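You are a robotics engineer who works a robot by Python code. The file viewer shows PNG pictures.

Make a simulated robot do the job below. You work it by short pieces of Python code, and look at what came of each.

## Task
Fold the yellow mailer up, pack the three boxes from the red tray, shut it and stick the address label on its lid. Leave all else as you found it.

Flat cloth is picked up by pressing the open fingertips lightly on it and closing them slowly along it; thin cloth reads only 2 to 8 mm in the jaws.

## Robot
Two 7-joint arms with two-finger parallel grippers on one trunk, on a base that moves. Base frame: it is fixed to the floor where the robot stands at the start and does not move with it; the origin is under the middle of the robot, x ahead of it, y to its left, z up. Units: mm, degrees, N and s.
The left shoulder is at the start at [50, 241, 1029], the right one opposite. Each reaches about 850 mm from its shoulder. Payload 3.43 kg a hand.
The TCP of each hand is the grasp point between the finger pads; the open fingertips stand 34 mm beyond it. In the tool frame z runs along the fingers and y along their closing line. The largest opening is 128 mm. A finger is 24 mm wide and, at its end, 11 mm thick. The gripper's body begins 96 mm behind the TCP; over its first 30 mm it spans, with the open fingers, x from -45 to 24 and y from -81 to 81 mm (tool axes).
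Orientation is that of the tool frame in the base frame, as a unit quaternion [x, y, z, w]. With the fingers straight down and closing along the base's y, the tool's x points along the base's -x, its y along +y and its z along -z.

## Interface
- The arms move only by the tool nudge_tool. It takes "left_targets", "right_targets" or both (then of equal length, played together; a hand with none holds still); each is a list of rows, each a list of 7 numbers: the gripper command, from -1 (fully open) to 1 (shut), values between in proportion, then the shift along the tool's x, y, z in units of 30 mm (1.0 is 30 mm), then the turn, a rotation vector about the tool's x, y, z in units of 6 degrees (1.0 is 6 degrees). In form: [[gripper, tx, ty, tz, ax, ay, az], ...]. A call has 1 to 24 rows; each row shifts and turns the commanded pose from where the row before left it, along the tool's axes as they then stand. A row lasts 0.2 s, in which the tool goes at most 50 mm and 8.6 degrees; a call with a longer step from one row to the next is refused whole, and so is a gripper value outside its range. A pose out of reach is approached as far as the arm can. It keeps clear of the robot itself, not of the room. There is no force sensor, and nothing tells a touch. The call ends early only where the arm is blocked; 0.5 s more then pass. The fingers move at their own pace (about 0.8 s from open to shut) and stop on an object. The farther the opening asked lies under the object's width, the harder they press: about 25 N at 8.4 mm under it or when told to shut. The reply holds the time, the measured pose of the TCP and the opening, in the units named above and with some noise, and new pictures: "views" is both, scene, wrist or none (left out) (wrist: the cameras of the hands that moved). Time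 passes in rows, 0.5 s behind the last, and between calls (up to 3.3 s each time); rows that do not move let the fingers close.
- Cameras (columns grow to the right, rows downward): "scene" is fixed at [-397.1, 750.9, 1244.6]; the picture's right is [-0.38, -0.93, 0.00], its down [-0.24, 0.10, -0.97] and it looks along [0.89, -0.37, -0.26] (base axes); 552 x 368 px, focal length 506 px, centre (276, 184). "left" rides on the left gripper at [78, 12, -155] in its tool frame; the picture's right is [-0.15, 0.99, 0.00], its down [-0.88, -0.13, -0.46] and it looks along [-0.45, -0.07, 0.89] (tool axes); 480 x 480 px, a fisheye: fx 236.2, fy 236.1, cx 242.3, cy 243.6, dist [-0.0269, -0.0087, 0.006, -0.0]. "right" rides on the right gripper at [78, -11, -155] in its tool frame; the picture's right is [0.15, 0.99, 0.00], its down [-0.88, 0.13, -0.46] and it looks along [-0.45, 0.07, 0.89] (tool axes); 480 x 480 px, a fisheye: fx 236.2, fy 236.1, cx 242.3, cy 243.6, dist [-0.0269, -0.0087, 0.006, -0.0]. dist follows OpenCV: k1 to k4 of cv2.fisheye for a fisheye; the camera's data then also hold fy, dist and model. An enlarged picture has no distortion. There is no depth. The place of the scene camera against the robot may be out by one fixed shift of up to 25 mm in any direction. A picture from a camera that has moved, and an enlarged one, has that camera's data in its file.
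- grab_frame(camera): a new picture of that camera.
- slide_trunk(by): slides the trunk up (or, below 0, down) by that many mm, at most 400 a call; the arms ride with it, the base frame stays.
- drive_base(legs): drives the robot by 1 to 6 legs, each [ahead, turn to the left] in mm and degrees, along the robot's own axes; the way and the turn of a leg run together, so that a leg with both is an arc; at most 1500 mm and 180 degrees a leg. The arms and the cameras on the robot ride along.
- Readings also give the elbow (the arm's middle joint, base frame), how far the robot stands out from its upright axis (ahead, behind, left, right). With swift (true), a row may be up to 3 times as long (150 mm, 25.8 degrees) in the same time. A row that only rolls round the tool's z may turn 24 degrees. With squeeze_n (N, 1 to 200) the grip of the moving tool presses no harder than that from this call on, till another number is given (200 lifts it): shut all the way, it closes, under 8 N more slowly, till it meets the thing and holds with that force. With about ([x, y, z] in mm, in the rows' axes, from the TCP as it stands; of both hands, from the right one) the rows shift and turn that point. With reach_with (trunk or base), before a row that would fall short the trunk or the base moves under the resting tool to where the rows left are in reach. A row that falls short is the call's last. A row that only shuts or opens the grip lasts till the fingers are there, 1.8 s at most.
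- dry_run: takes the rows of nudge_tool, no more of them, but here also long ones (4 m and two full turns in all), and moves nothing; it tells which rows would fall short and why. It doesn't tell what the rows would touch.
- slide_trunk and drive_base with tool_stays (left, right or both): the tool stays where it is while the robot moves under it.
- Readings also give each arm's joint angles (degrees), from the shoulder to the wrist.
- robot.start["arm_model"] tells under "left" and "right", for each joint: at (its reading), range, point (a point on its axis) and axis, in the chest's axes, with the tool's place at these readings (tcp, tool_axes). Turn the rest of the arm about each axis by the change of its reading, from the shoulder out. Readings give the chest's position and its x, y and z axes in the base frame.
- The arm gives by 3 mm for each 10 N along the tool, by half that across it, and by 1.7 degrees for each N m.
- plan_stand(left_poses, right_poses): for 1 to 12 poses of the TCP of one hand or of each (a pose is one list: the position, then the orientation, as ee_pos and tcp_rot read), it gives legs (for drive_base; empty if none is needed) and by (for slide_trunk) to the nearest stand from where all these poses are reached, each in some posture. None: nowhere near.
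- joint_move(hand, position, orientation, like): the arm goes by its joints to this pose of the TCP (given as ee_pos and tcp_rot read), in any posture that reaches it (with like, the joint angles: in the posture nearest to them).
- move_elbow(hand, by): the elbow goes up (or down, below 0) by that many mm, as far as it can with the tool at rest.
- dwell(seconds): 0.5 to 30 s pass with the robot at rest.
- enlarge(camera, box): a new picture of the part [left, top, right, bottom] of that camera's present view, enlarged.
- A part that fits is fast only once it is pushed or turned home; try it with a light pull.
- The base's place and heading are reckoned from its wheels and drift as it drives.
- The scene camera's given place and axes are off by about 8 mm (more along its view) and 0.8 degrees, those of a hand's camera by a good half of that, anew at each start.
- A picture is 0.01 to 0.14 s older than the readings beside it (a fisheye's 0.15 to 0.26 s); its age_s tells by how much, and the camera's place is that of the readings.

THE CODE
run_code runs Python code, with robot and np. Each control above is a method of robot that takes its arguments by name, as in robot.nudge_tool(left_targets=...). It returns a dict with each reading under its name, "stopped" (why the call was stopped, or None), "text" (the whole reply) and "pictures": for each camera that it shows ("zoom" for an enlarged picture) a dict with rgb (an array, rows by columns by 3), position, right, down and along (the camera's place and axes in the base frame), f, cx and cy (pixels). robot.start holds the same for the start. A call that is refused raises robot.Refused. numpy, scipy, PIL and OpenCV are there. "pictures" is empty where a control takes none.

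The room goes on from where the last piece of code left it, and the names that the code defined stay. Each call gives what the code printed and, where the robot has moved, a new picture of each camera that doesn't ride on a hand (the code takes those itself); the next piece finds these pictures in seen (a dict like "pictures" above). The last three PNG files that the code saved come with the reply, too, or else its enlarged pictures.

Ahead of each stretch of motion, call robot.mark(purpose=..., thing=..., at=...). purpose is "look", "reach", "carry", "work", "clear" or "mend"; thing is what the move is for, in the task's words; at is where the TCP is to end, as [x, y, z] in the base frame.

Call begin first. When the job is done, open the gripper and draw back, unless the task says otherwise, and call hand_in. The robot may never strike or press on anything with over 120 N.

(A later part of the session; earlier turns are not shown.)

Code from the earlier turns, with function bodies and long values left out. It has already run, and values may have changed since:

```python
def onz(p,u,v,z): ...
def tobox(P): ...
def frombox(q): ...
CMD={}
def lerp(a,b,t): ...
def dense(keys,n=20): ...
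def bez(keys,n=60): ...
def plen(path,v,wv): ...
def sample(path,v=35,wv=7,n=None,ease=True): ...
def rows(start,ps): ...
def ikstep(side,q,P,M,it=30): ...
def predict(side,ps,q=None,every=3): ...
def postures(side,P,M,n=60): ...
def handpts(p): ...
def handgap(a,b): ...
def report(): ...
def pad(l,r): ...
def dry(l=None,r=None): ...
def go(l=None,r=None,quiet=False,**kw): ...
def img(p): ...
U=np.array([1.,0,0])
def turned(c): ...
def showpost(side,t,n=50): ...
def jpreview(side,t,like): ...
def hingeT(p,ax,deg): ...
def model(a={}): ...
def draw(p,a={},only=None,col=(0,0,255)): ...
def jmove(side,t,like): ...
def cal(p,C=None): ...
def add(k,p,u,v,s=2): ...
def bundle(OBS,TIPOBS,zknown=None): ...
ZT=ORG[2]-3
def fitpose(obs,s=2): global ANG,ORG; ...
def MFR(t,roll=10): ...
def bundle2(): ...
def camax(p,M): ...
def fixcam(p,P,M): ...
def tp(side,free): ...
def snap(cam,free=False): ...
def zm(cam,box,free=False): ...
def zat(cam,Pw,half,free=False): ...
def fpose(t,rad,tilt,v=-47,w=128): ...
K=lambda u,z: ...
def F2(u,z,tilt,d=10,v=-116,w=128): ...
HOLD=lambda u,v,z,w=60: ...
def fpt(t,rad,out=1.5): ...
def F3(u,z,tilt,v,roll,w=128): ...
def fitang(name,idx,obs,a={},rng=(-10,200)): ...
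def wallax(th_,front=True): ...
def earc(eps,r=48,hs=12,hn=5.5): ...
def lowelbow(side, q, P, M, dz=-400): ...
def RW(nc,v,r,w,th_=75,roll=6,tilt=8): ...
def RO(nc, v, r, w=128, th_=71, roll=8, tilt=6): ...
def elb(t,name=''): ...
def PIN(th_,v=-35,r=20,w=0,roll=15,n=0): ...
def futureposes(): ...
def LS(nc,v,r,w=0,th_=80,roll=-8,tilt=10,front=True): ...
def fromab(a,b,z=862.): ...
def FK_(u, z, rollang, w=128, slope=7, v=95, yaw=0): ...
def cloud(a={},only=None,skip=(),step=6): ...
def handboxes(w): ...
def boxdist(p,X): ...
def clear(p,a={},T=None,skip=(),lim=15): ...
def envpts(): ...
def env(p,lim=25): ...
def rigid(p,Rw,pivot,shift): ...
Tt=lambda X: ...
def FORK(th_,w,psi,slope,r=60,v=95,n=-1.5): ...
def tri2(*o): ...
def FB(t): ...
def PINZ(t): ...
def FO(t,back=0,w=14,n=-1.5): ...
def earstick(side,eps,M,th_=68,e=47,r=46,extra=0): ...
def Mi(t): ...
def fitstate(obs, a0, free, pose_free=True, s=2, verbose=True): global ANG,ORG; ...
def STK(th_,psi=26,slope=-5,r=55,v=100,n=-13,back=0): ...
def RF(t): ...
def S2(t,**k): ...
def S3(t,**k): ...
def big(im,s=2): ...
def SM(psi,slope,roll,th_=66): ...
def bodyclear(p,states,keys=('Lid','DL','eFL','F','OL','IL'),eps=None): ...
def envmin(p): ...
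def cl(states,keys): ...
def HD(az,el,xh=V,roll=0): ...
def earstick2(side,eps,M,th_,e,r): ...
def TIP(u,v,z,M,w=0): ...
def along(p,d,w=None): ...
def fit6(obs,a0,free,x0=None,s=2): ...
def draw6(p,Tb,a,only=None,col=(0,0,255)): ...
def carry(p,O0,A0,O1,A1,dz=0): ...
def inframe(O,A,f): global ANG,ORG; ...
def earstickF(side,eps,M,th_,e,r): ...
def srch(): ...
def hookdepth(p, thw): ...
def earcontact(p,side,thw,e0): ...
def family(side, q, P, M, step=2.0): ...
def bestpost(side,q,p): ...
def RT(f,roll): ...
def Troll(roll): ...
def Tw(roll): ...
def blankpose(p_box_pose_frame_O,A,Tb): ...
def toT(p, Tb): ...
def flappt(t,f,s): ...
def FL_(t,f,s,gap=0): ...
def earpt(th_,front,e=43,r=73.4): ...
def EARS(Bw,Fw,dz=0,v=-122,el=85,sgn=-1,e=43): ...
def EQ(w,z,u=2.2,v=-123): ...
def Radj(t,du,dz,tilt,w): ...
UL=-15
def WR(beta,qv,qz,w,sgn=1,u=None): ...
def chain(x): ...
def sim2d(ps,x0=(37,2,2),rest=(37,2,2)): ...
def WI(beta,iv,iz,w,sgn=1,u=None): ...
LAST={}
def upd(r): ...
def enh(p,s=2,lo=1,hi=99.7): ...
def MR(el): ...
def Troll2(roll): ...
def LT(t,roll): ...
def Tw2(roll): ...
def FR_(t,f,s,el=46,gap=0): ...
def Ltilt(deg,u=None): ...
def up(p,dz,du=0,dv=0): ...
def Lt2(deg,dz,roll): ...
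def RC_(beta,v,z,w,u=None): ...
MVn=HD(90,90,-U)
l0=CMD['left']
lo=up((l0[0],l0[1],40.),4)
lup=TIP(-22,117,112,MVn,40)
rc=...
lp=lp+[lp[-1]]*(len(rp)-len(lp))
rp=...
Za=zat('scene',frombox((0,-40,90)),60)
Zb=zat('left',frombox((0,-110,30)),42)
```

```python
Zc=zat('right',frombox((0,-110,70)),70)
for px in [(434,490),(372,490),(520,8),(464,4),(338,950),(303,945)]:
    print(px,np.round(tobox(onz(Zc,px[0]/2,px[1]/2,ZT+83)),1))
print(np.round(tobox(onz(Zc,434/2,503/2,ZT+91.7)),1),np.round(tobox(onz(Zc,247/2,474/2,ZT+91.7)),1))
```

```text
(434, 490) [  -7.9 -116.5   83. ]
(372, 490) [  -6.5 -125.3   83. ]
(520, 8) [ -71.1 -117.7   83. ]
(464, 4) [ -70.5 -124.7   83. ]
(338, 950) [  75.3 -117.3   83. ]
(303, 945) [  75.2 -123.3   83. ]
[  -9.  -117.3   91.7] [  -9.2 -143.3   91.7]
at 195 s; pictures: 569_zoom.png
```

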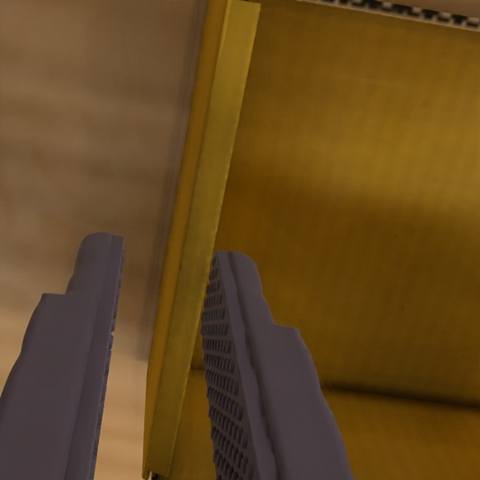

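```python
rp=[RC_(0,134,89,24,0),RC_(0,136.3,86,24,0),RC_(0,136.3,81,24,0),RC_(0,136,76,24,0),RC_(0,135.5,71,24,0),RC_(0,135,67,24,0),RC_(0,135,67,24,0)]
robot.mark(purpose='work',thing='tabs of the right side wall',at=[float(x) for x in rp[-1][0]])
go(None,rp)
print(LAST['r']['text'][:400])
Za=zat('scene',frombox((0,-40,90)),60); Zb=zat('left',frombox((0,-110,30)),42)
enh(Za).save('a.png'); enh(Zb).save('b.png'); enh(zat('right',frombox((0,-110,70)),70)).save('c.png')
```

```text
left tcp box [-22.77 115.86 145.77] off [-0.77 -1.14 -0.23] rot off [ 0.06 -0.25 -0.03] w 39.6 q [ 80  61 -74 118  89 -99  68] elbow ab [ 506.  300. 1197.]
right tcp box [   0.15 -134.25  113.37] off [ 0.15  0.75 12.37] rot off [ 0.65 -0.26  0.09] w 22.5 q [  83    6  -83   78  -98   95 -120] elbow ab [ 481. -466. 1185.]
t 196.2 chest [225.5, -48.8, 1218.1]
clock: 196.2
left_ee_pos: [556.1, 297.9, 1004.8]
left_tcp_rot: [-0.211, 0.977, 0.001, 0.002]
left_gripper_width: 39.6
left_joint angles: [79.7, 60.7, -73.5, 117.8, 88.8, -99.0, 68.2]
left_elbow: [328.8, 487.5, 1197.2]
right_ee_pos: [680.3, 79.6, 972.4]
right_tcp_rot: [-0.212, 0.977, 0.006, 0.001]
right_gripper_width: 22.5
right_joint angles: [83.4, 5.9, -82.6, 78.3, -97.7, 94.6, -120.3]
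right_elbo
at 196 s; pictures: scene, a.png, b.png, c.png
```

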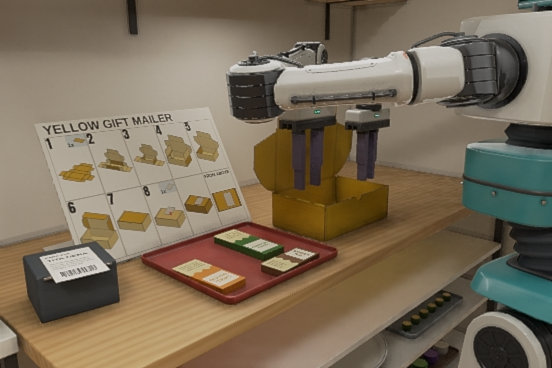

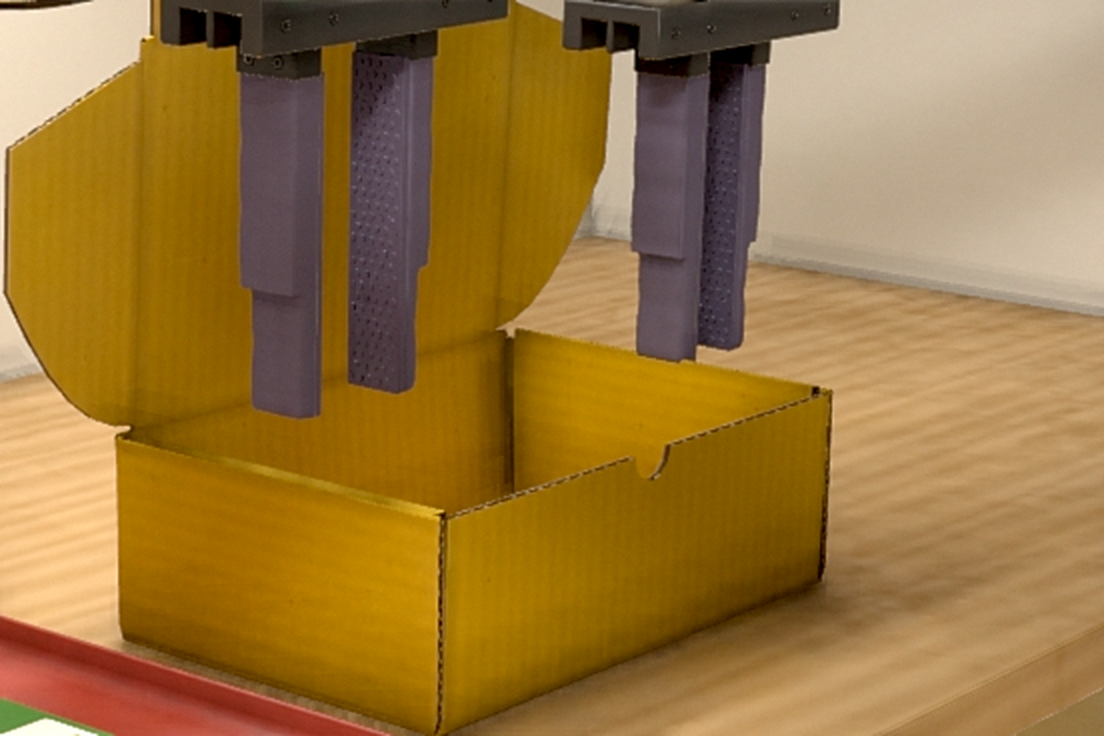

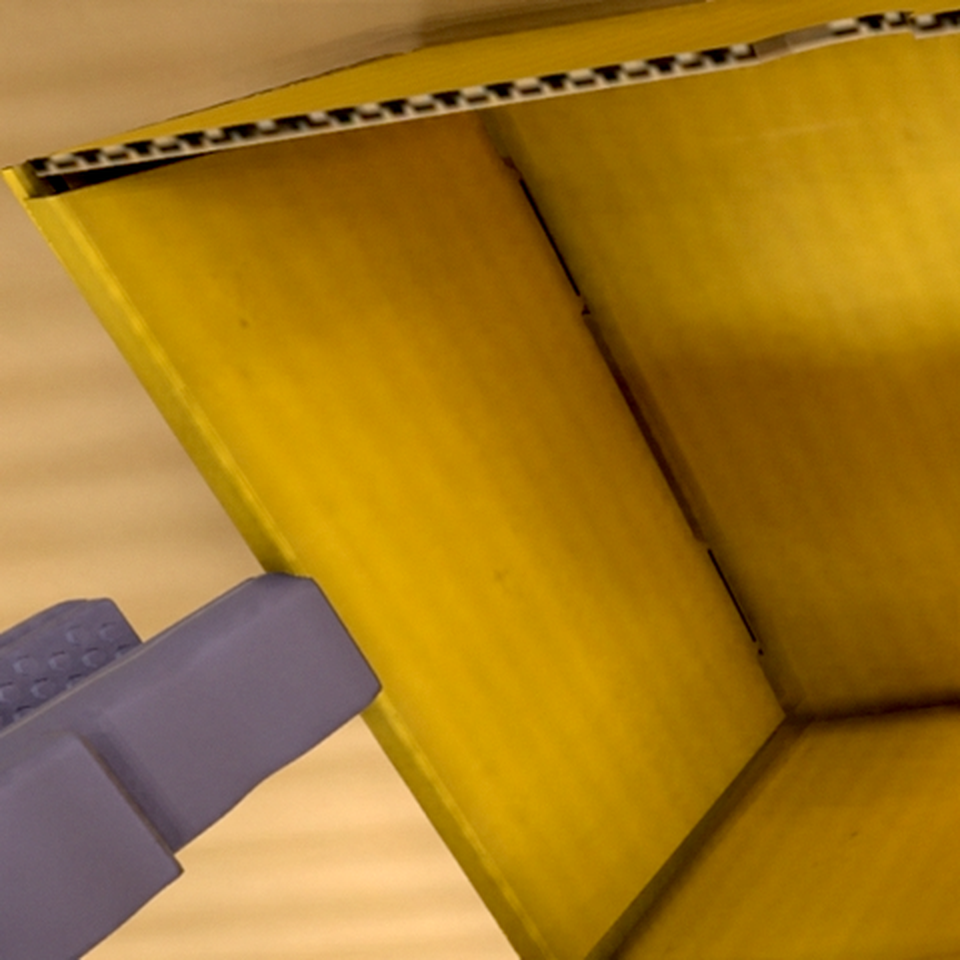

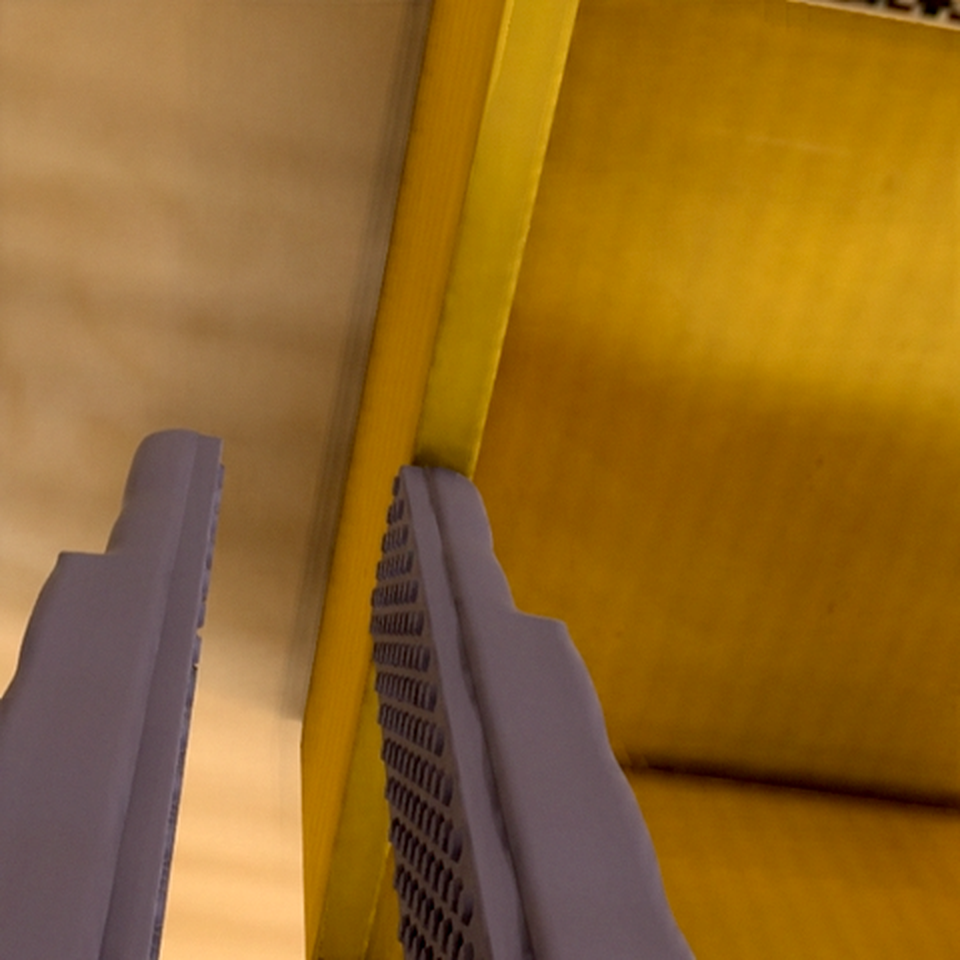

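```python
Zb=zat('left',frombox((0,-113,5)),24); Zc=zat('right',frombox((0,113,5)),24)
enh(Zb).save('b.png'); enh(Zc).save('c.png')
Za=zat('scene',frombox((-70,0,80)),35); enh(Za).save('a.png')
print(np.round(tobox(Zb['position'])),np.round(tobox(Zc['position'])))
```

```text
[-105.  125.  300.] [ -75. -147.  271.]
at 196 s; pictures: b.png, c.png, a.png
```

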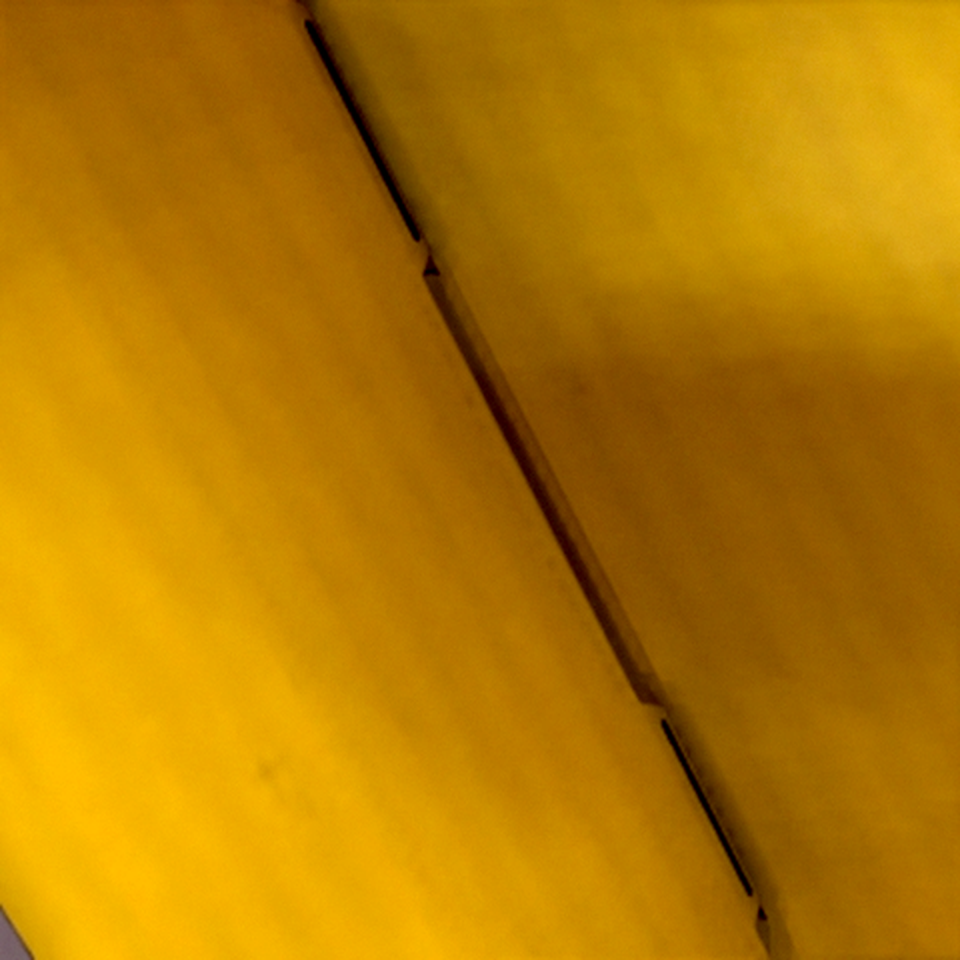

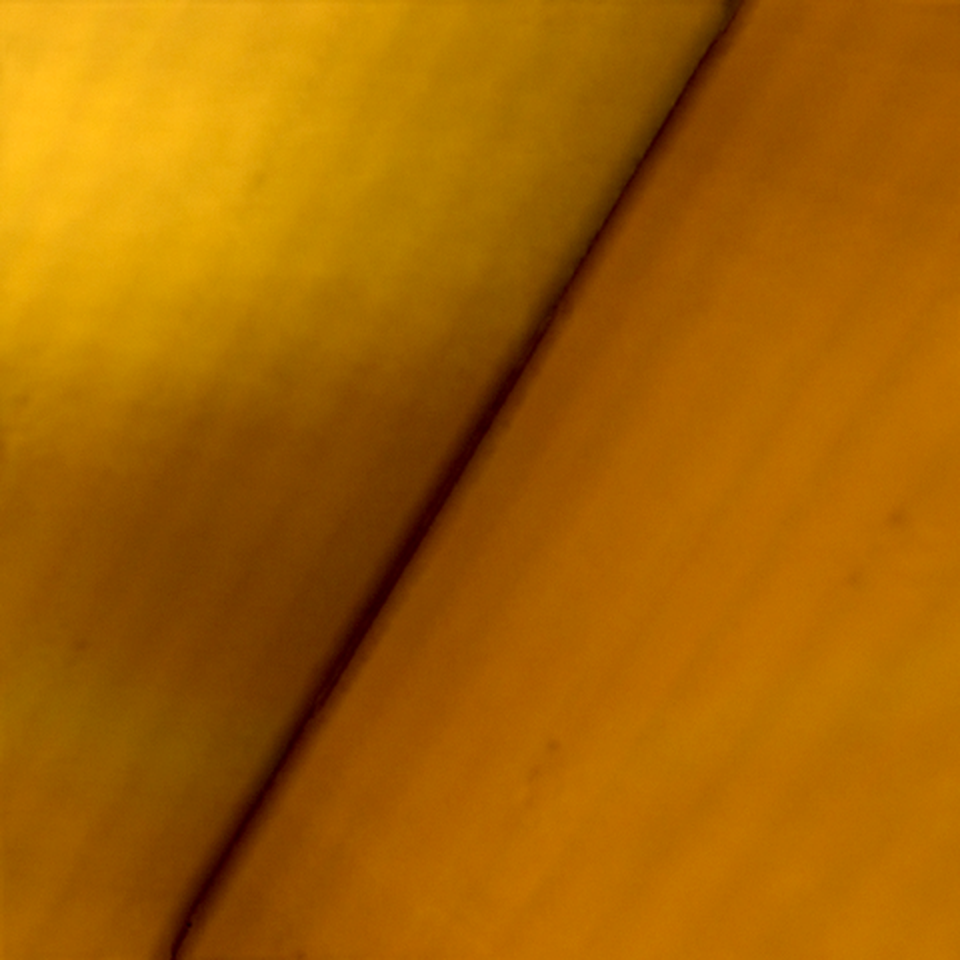

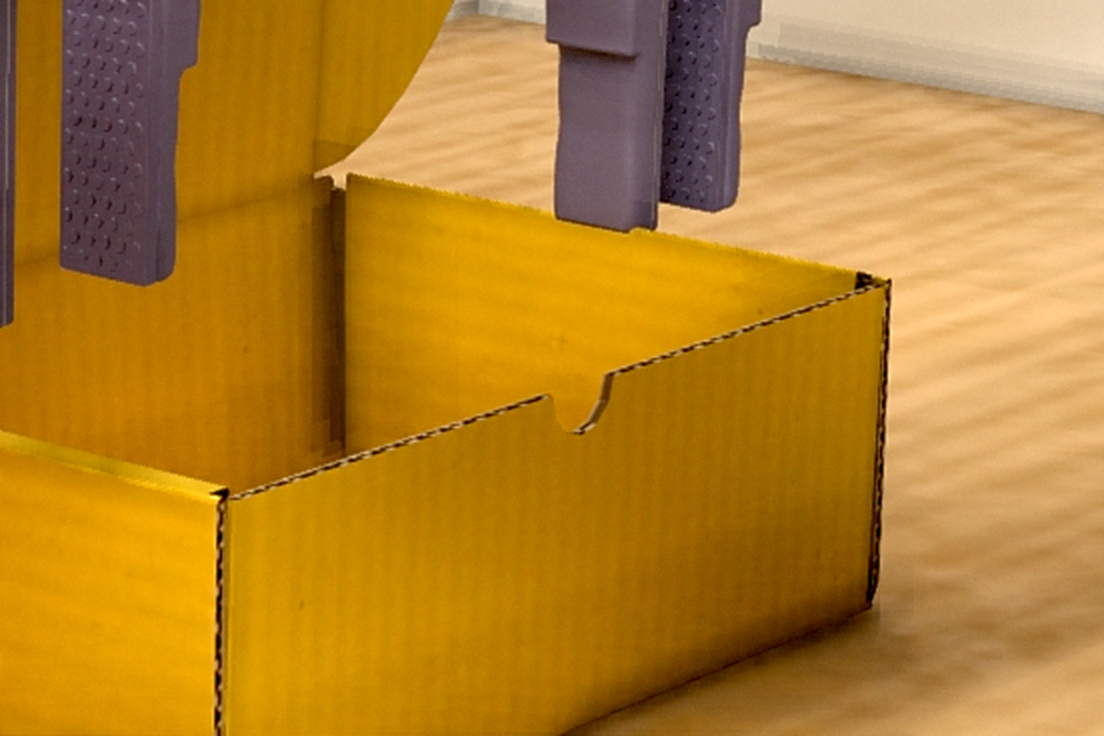

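```python
rp=[RC_(0,135,76,24,0),RC_(0,134.5,84,24,0),RC_(0,130.5,85,24,0),RC_(0,129.7,82,24,0),RC_(0,129.7,77,24,0),RC_(0,129.7,71,24,0),RC_(0,129.7,66,24,0),RC_(0,129.7,66,24,0)]
robot.mark(purpose='work',thing='tabs of the right side wall',at=[float(x) for x in rp[-1][0]])
go(None,rp)
Zb=zat('left',frombox((0,-113,5)),28)
Za=zat('scene',frombox((-70,0,80)),35); enh(Za).save('a.png')
enh(Zb).save('b.png'); enh(zat('right',frombox((0,-110,70)),70)).save('c.png')
```

```text
left tcp box [-22.87 116.12 145.57] off [-0.87 -0.88 -0.43] rot off [ 0.06 -0.25 -0.03] w 39.6 q [ 80  61 -74 118  89 -99  68] elbow ab [ 506.  300. 1197.]
right tcp box [   0.23 -126.82  118.17] off [ 0.23  2.88 18.17] rot off [ 0.67 -0.15  0.31] w 23.3 q [  84    5  -83   78  -97   95 -120] elbow ab [ 483. -463. 1185.]
t 198.0 chest [225.4, -48.4, 1218.0]
at 198 s; pictures: scene, a.png, b.png, c.png
```

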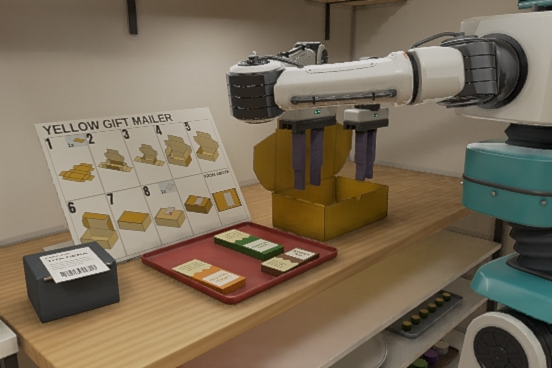

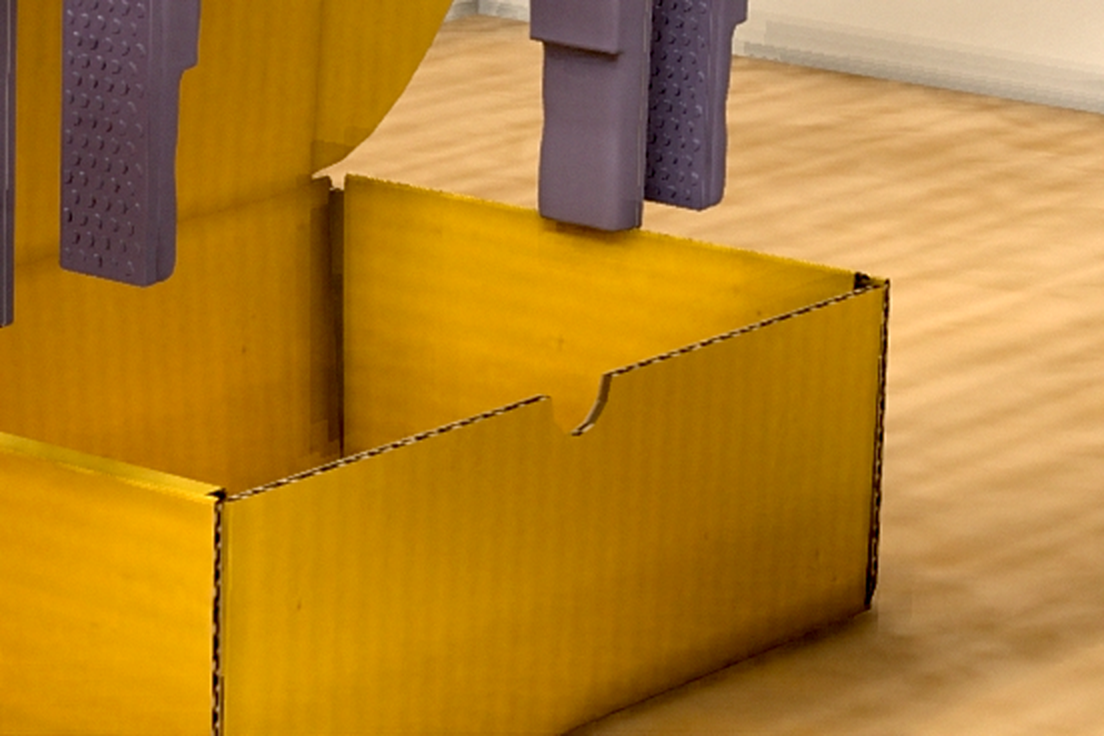

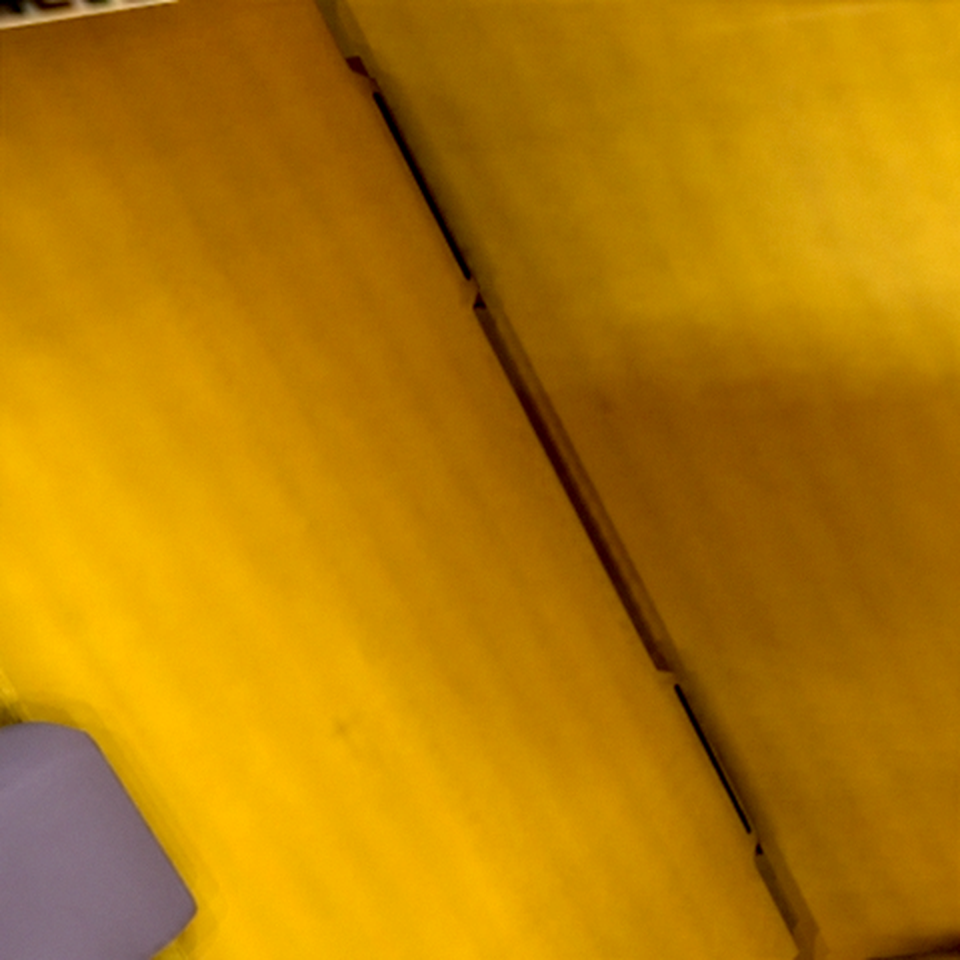

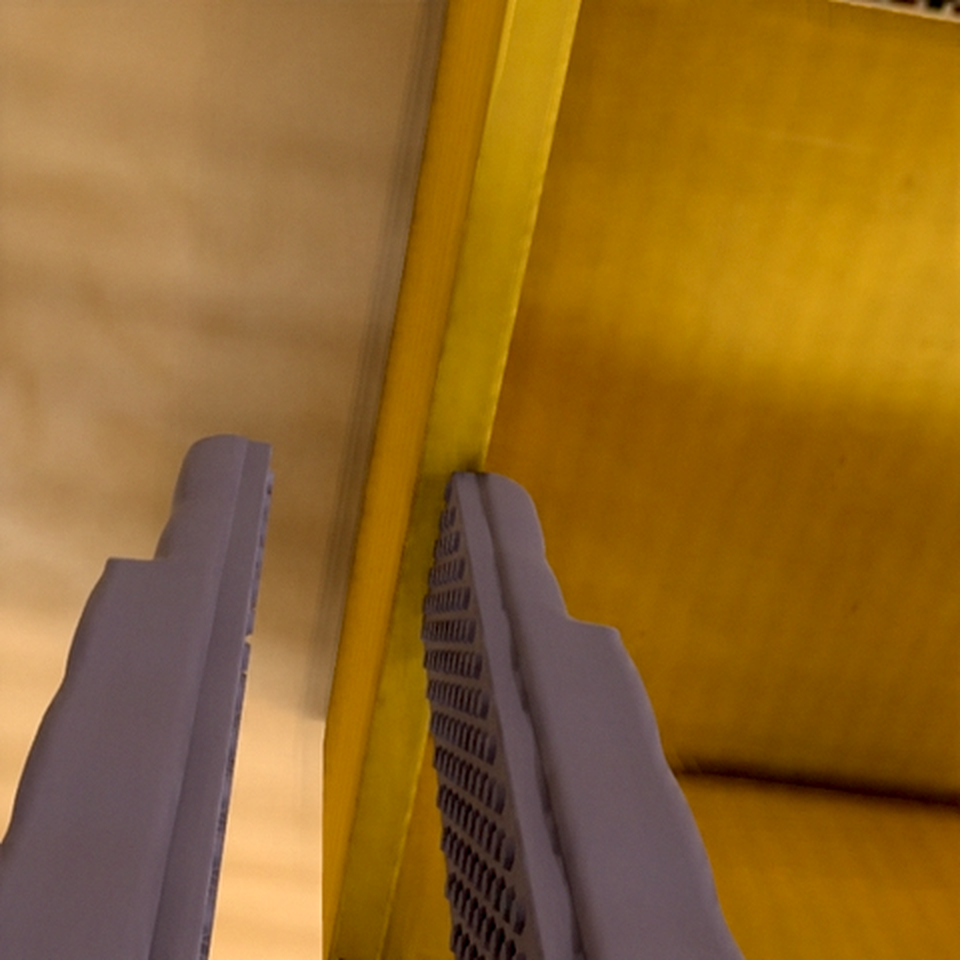

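```python
r=robot.grab_frame(camera='right'); print(r['text'][:700])
print(LAST['r']['text'][:900], LAST['r']['stopped'])
p=snap('right'); print(np.round(tobox(p['position']),1))
Zb=zat('left',frombox((-40,-113,4)),12); Zc=zat('left',frombox((40,-113,4)),12)
enh(Zb).save('a.png'); enh(Zc).save('b.png')
enh(zat('right',frombox((-76,-120,78)),20)).save('c.png')
```

```text
taken
clock: 198.0
left_ee_pos: [555.9, 298.1, 1004.6]
left_tcp_rot: [-0.211, 0.977, 0.001, 0.002]
left_gripper_width: 39.6
left_joint angles: [79.7, 60.7, -73.5, 117.9, 88.8, -99.0, 68.2]
left_elbow: [328.8, 487.5, 1197.2]
right_ee_pos: [677.3, 86.4, 977.2]
right_tcp_rot: [-0.214, 0.977, 0.006, 0.0]
right_gripper_width: 23.3
right_joint angles: [83.6, 5.0, -82.6, 77.6, -97.4, 94.6, -120.1]
right_elbow: [634.8, -212.6, 1185.2]
right joints allow a turn about the tool's z of: [300.0, -50.0]
trunk travel left (down, up): [-390.0, 11.0]
robot x, y, heading: [226.0, -48.0, 12.6]
stands out: [516.0, 280.0, 568.0, 309.0]
chest position: [225.4, -48.4, 1218.0]
chest axes: [[0.9756, 0.2195, 0.0024], [-0.2195, 0.9756, 0.0006], [-0.0023, -0.0011, 1.0]] None
[ -75.4 -141.9  271.9]
at 198 s; pictures: a.png, b.png, c.png
```

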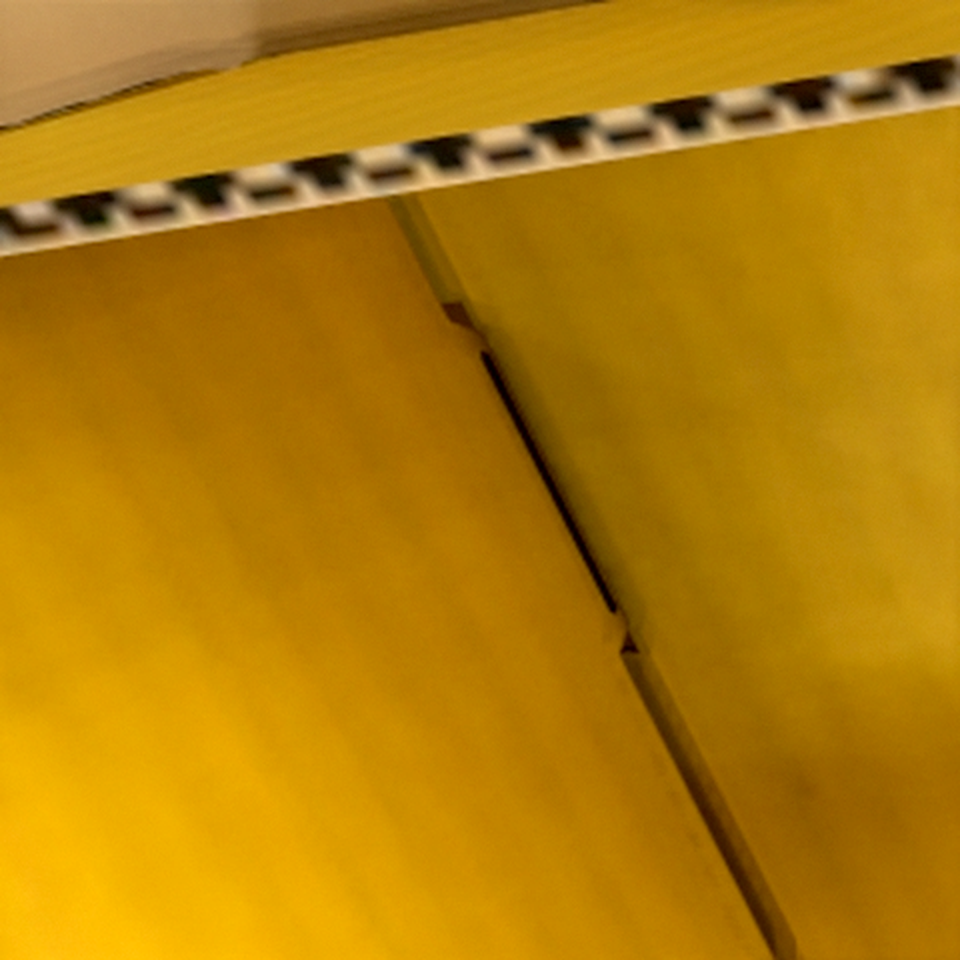

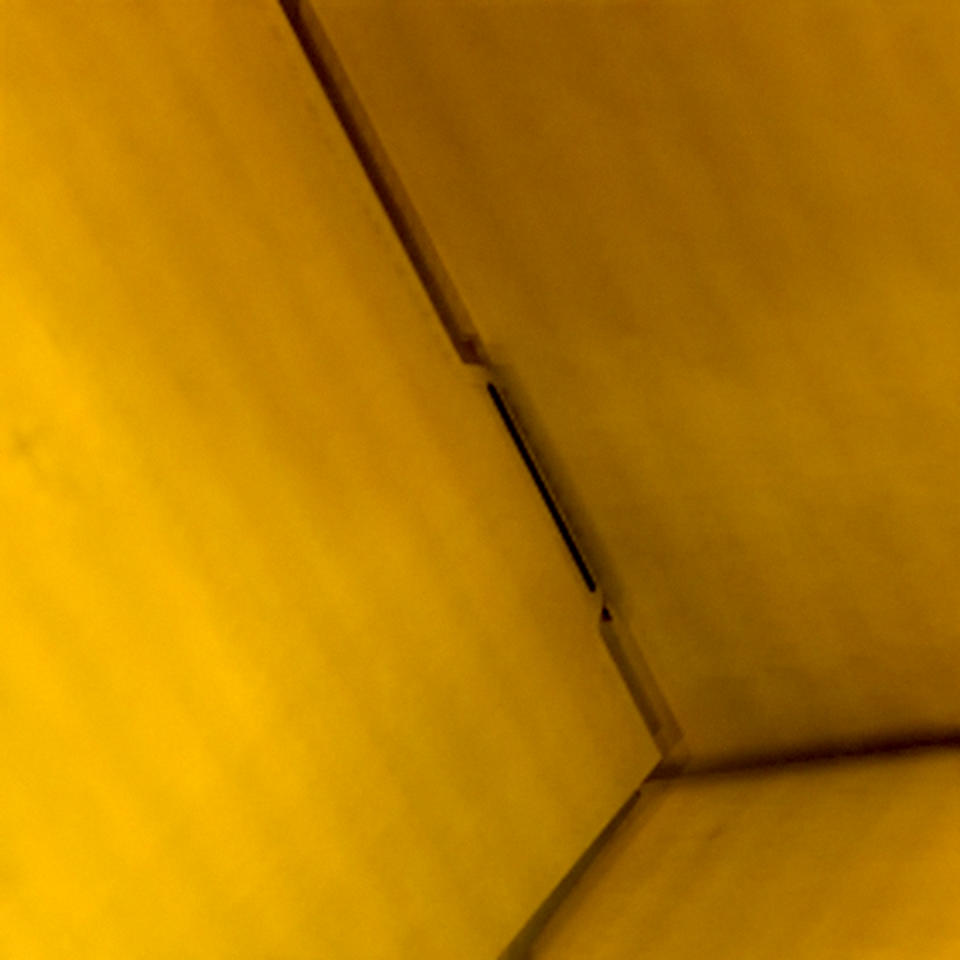

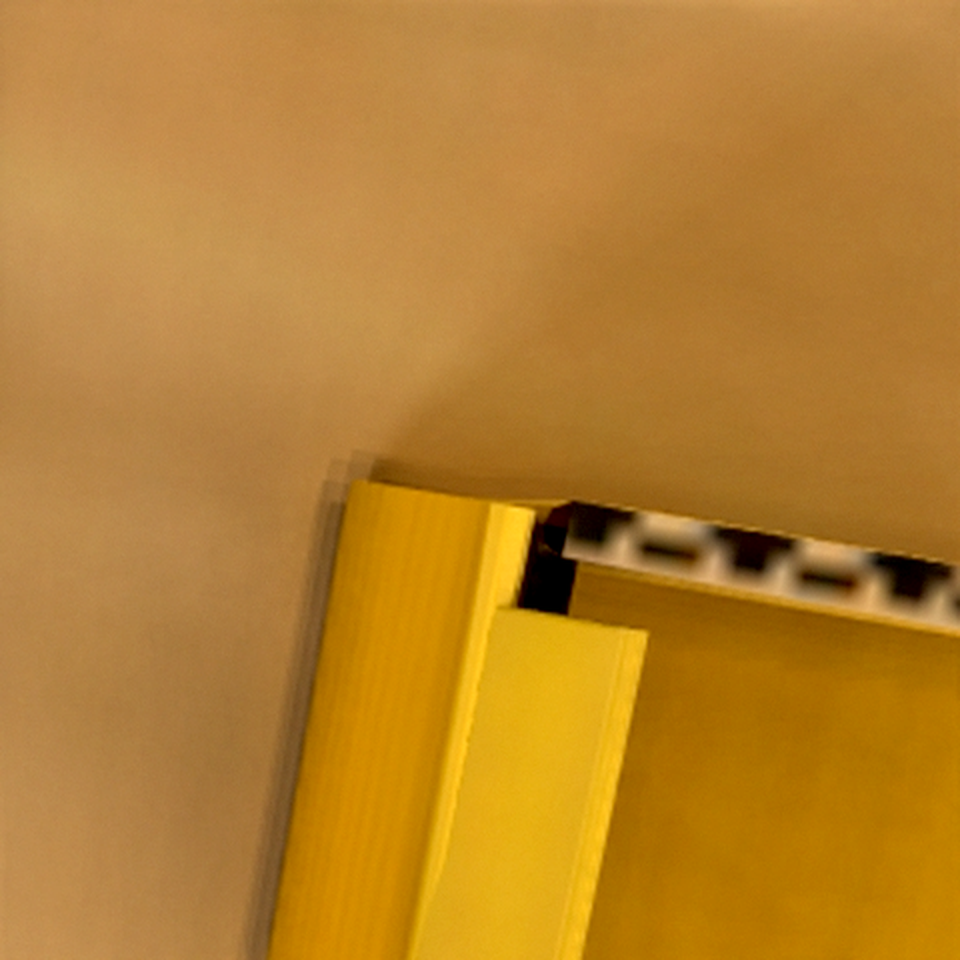

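```python
rp=[RC_(0,128,67,24,0),RC_(0,126,67,24,0),RC_(0,124.5,67,24,0),RC_(0,124.5,67,24,0)]
robot.mark(purpose='work',thing='tabs of the right side wall',at=[float(x) for x in rp[-1][0]])
go(None,rp)
p=snap('right'); print(np.round(tobox(p['position']),1))
Zb=zat('left',frombox((0,-113,5)),28)
Za=zat('scene',frombox((-70,0,80)),35); enh(Za).save('a.png')
enh(Zb).save('b.png'); enh(zat('right',frombox((0,-110,70)),70)).save('c.png')
```

```text
left tcp box [-23.03 115.53 146.17] off [-1.03 -1.47  0.17] rot off [ 0.06 -0.25 -0.03] w 39.6 q [ 80  61 -74 118  89 -99  68] elbow ab [ 506.  301. 1192.]
right tcp box [   1.08 -126.88  117.67] off [ 1.08 -2.38 16.67] rot off [ 0.22 -0.05  0.2 ] w 21.7 q [  84    4  -83   77  -97   95 -120] elbow ab [ 483. -457. 1188.]
t 198.9 chest [225.5, -49.3, 1217.8]
[ -73.7 -139.6  271.6]
at 199 s; pictures: scene, a.png, b.png, c.png
```

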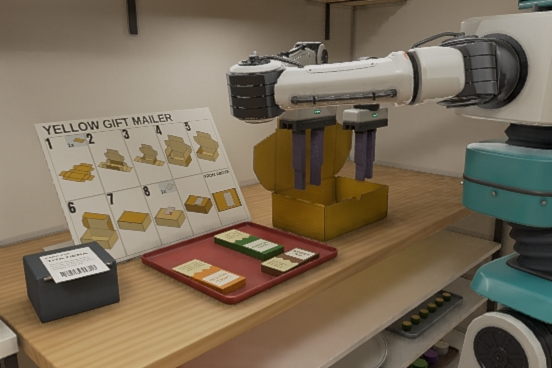

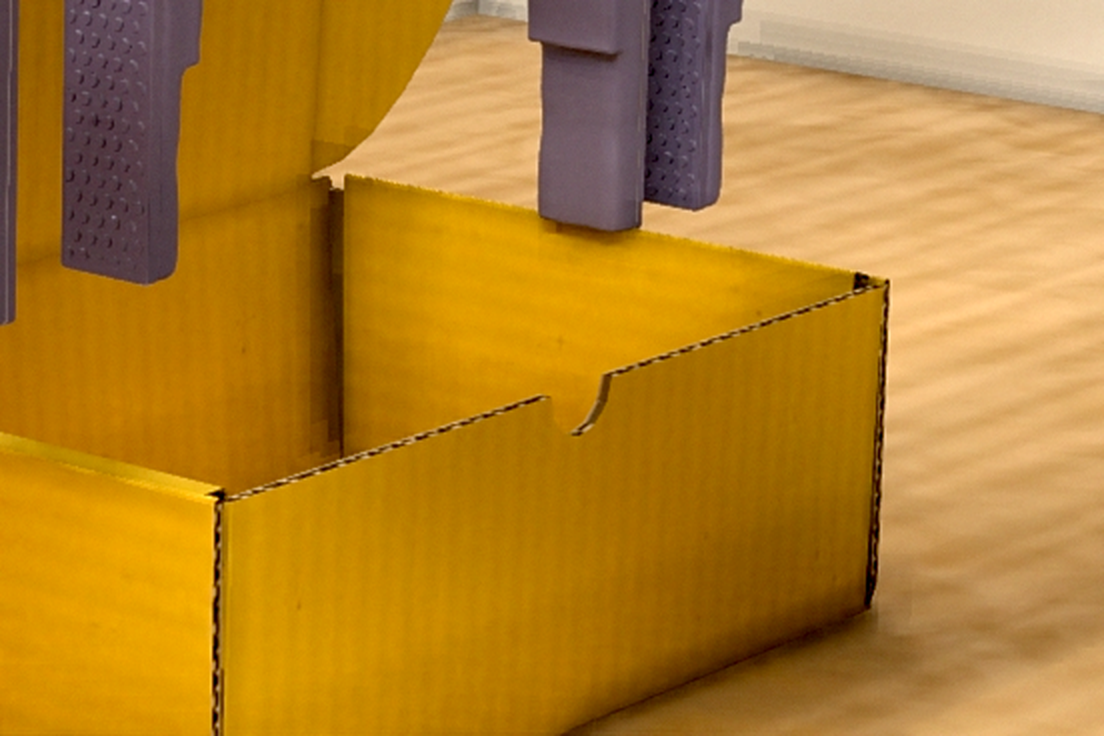

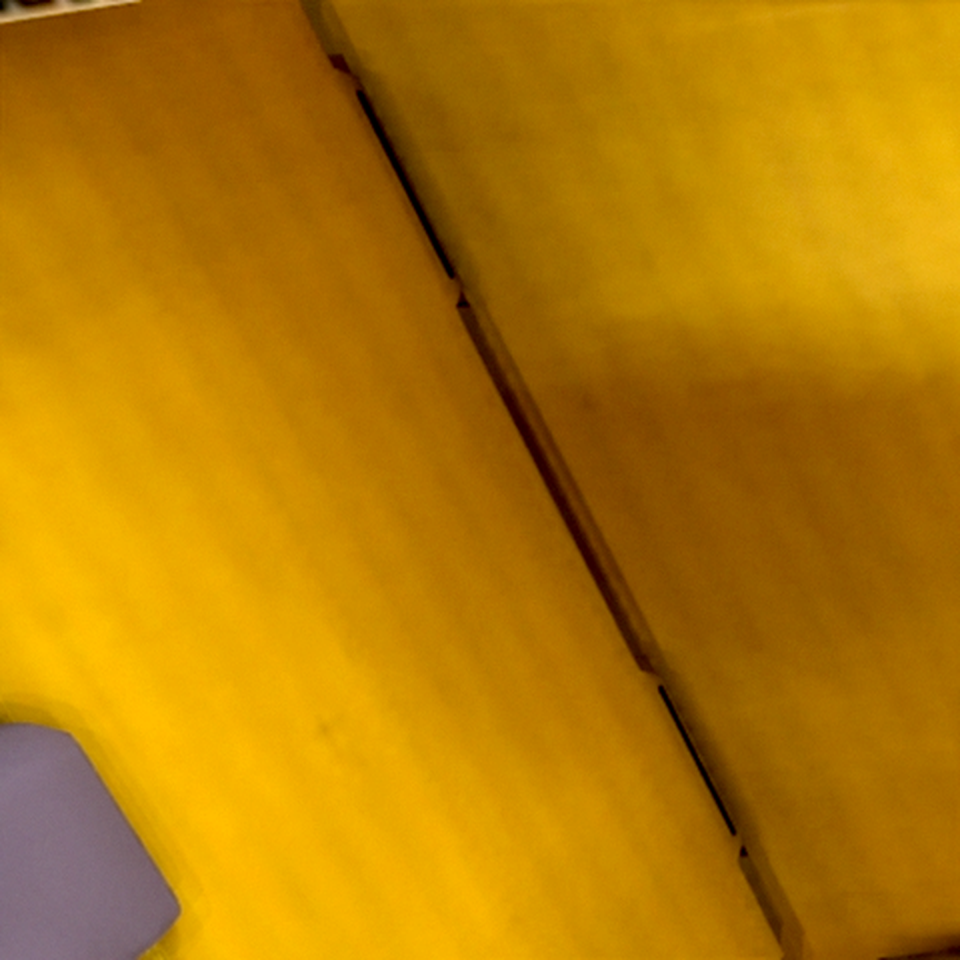

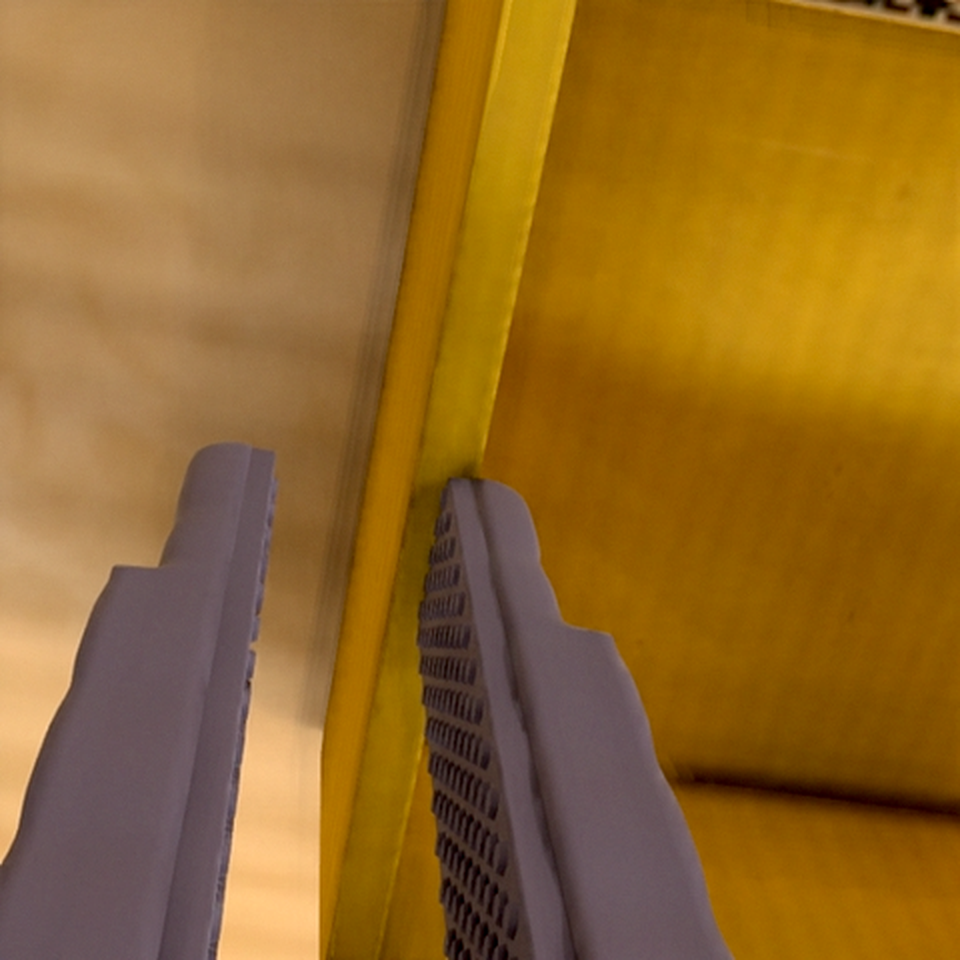

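```python
Zb=zat('left',frombox((0,-113,5)),28)
for px in [(460,305),(642,667),(330,57),(740,858)]:
    print(px,np.round(tobox(onz(Zb,px[0]/2,px[1]/2,ZT+6)),1))
stC={'F':90,'B':87,'Lid':9,'eFL':90,'eBL':90,'OL':90,'IL':180,'eFR':90,'eBR':90,'OR':90,'IR':180,'DL':3}
def LSk(u,v,z,beta,w=0): return TIP(u,v,z,HD(90,90-beta,-U),w)
keys=[CMD['left'],LSk(-12,65,112,14,15),LSk(-4,5,92,30,0),LSk(0,-55,55,44,0),LSk(0,-88,22,50,0),LSk(0,-98,16,50,0)]
lp=sample(dense(keys),v=26,wv=6.5)
print(len(lp))
Rh=RC_(0,128,83,23,0)
for p in lp+[LSk(0,-109,16,50)]: print(np.round(tobox(p[0]+p[1][:,2]*34)),round(handgap(p,Rh)),clear(p,stC,lim=14),{k:round(v) for k,v in envmin(p).items() if v<30})
print(predict('left',lp,every=2))
```

```text
(460, 305) [ -25.6 -110.1    6. ]
(642, 667) [  25.3 -110.2    6. ]
(330, 57) [ -56.6 -110.7    6. ]
(740, 858) [  55.3 -110.     6. ]
11
[-19. 104. 112.] 76 [] {}
[-15.  80. 112.] 68 [] {}
[-11.  56. 109.] 61 [] {}
[ -8.  32. 101.] 54 [] {}
[-4.  8. 93.] 46 [] {}
[ -3. -14.  80.] 38 [] {}
[ -1. -37.  66.] 30 [] {}
[ -0. -58.  52.] 23 [] {}
[  0. -76.  34.] 31 ['IL/housing 14'] {'table': 25}
[  0. -90.  21.] 37 ['base/f+ 9', 'eFL/housing 13', 'eBL/housing 12', 'OL/housing 12', 'IL/housing 6'] {'table': 12}
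[  0. -98.  16.] 36 ['base/f+ 5', 'IL/housing 12', 'eFR/f- 13', 'eBR/f- 13', 'IR/f- 9'] {'table': 8}
[  -0. -109.   16.] 28 ['base/f+ 5', 'eFR/f- 2', 'eBR/f- 2', 'OR/f- 6', 'IR/f- -1'] {'table': 8}
left 0 [ 79  61 -73 117  90 -96  67] err 0 elbow ab [ 503.  303. 1193.] wrist [ 633.   36. 1240.]
left 2 [ 75  62 -70 115  94 -84  64] err 0 elbow ab [ 497.  307. 1182.] wrist [ 642.   48. 1227.]
left 4 [ 68  62 -69 114  96 -70  59] err 0 elbow ab [ 490.  310. 1164.] wrist [ 649.   55. 1188.]
left 6 [ 60  60 -69 111  97 -56  53] err 0 elbow ab [ 489.  304. 1139.] wrist [ 652.   51. 1133.]
left 8 [ 52  56 -70 106  99 -46  45] err 0 elbow ab [ 490.  289. 1109.] wrist [ 653.   39. 1074.]
left 10 [ 50  52 -70 103  99 -42  43] err 0 elbow ab [ 494.  276. 1093.] wrist [ 653.   24. 1049.]
[ 50.34  52.14 -70.42 103.3   98.66 -42.45  43.2 ]
at 199 s; pictures: 610_zoom.png
```

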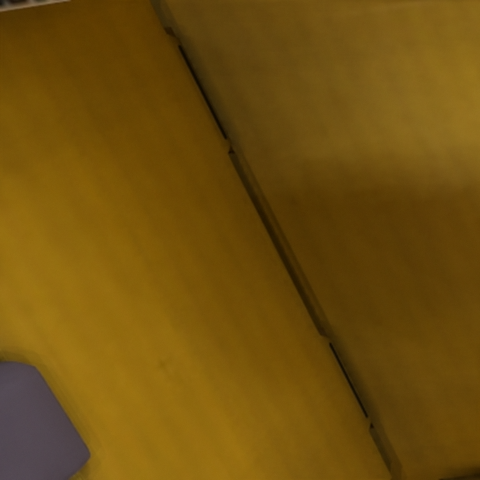

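```python
keys=[CMD['left'],LSk(-12,65,112,14,15),LSk(-4,8,90,29,0),LSk(0,-52,52,42,0),LSk(0,-86,23,46.5,0),LSk(0,-99,16,47.5,0)]
lp=sample(dense(keys),v=26,wv=6.5)+[LSk(0,-103.5,16,47.5),LSk(0,-107,16,47.5),LSk(0,-109.5,16,47.5)]
g=[round(handgap(p,Rh)) for p in lp]; print(g,[c for p in lp[:-3] for c in clear(p,stC,lim=9)])
assert min(g)>14
n=len(lp)
rp=[RC_(0,126,72,23,0),RC_(0,127.5,77,23,0),RC_(0,128,79,23,0)]; rp+= [rp[-1]]*(n-3)
rp+=[RC_(0,128,79,23,0),RC_(0,128.3,75,23,0),RC_(0,128.6,71,23,0),RC_(0,128.8,68,23,0),RC_(0,128.8,68,23,0)]
lp+=[LSk(0,-109.5,16,47.5),LSk(0,-109.5,15.5,47.5),LSk(0,-109.5,14.5,47.5),LSk(0,-109.5,14,47.5),LSk(0,-109.5,14,47.5)]
robot.mark(purpose='work',thing='tabs of the right side wall',at=[float(x) for x in lp[-1][0]])
go(lp,rp)
p=snap('right'); print(np.round(tobox(p['position']),1))
Zb=zat('left',frombox((0,-111,5)),75)
Za=zat('scene',frombox((-70,0,80)),45); enh(Za).save('a.png')
enh(Zb).save('b.png'); enh(zat('right',frombox((0,-110,70)),70)).save('c.png')
```

```text
[76, 69, 61, 54, 46, 36, 27, 22, 26, 28, 28, 24, 22, 21] ['base/f+ 5', 'IR/f- 8']
left tcp box [  0.46 -80.81  38.57] off [0.46 3.63 1.6 ] rot off [ 0.4  -0.26  0.15] w 0.1 q [ 53  50 -72 103  94 -44  49] elbow ab [ 506.  265. 1097.]
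right tcp box [   1.56 -128.96  116.47] off [ 1.56 -0.16 14.47] rot off [ 0.15 -0.38  0.09] w 22.5 q [  84    5  -83   77  -98   95 -120] elbow ab [ 482. -458. 1186.]
t 202.8 chest [224.1, -49.2, 1220.0]
[ -74.2 -141.   270.9]
at 203 s; pictures: scene, a.png, b.png, c.png
```

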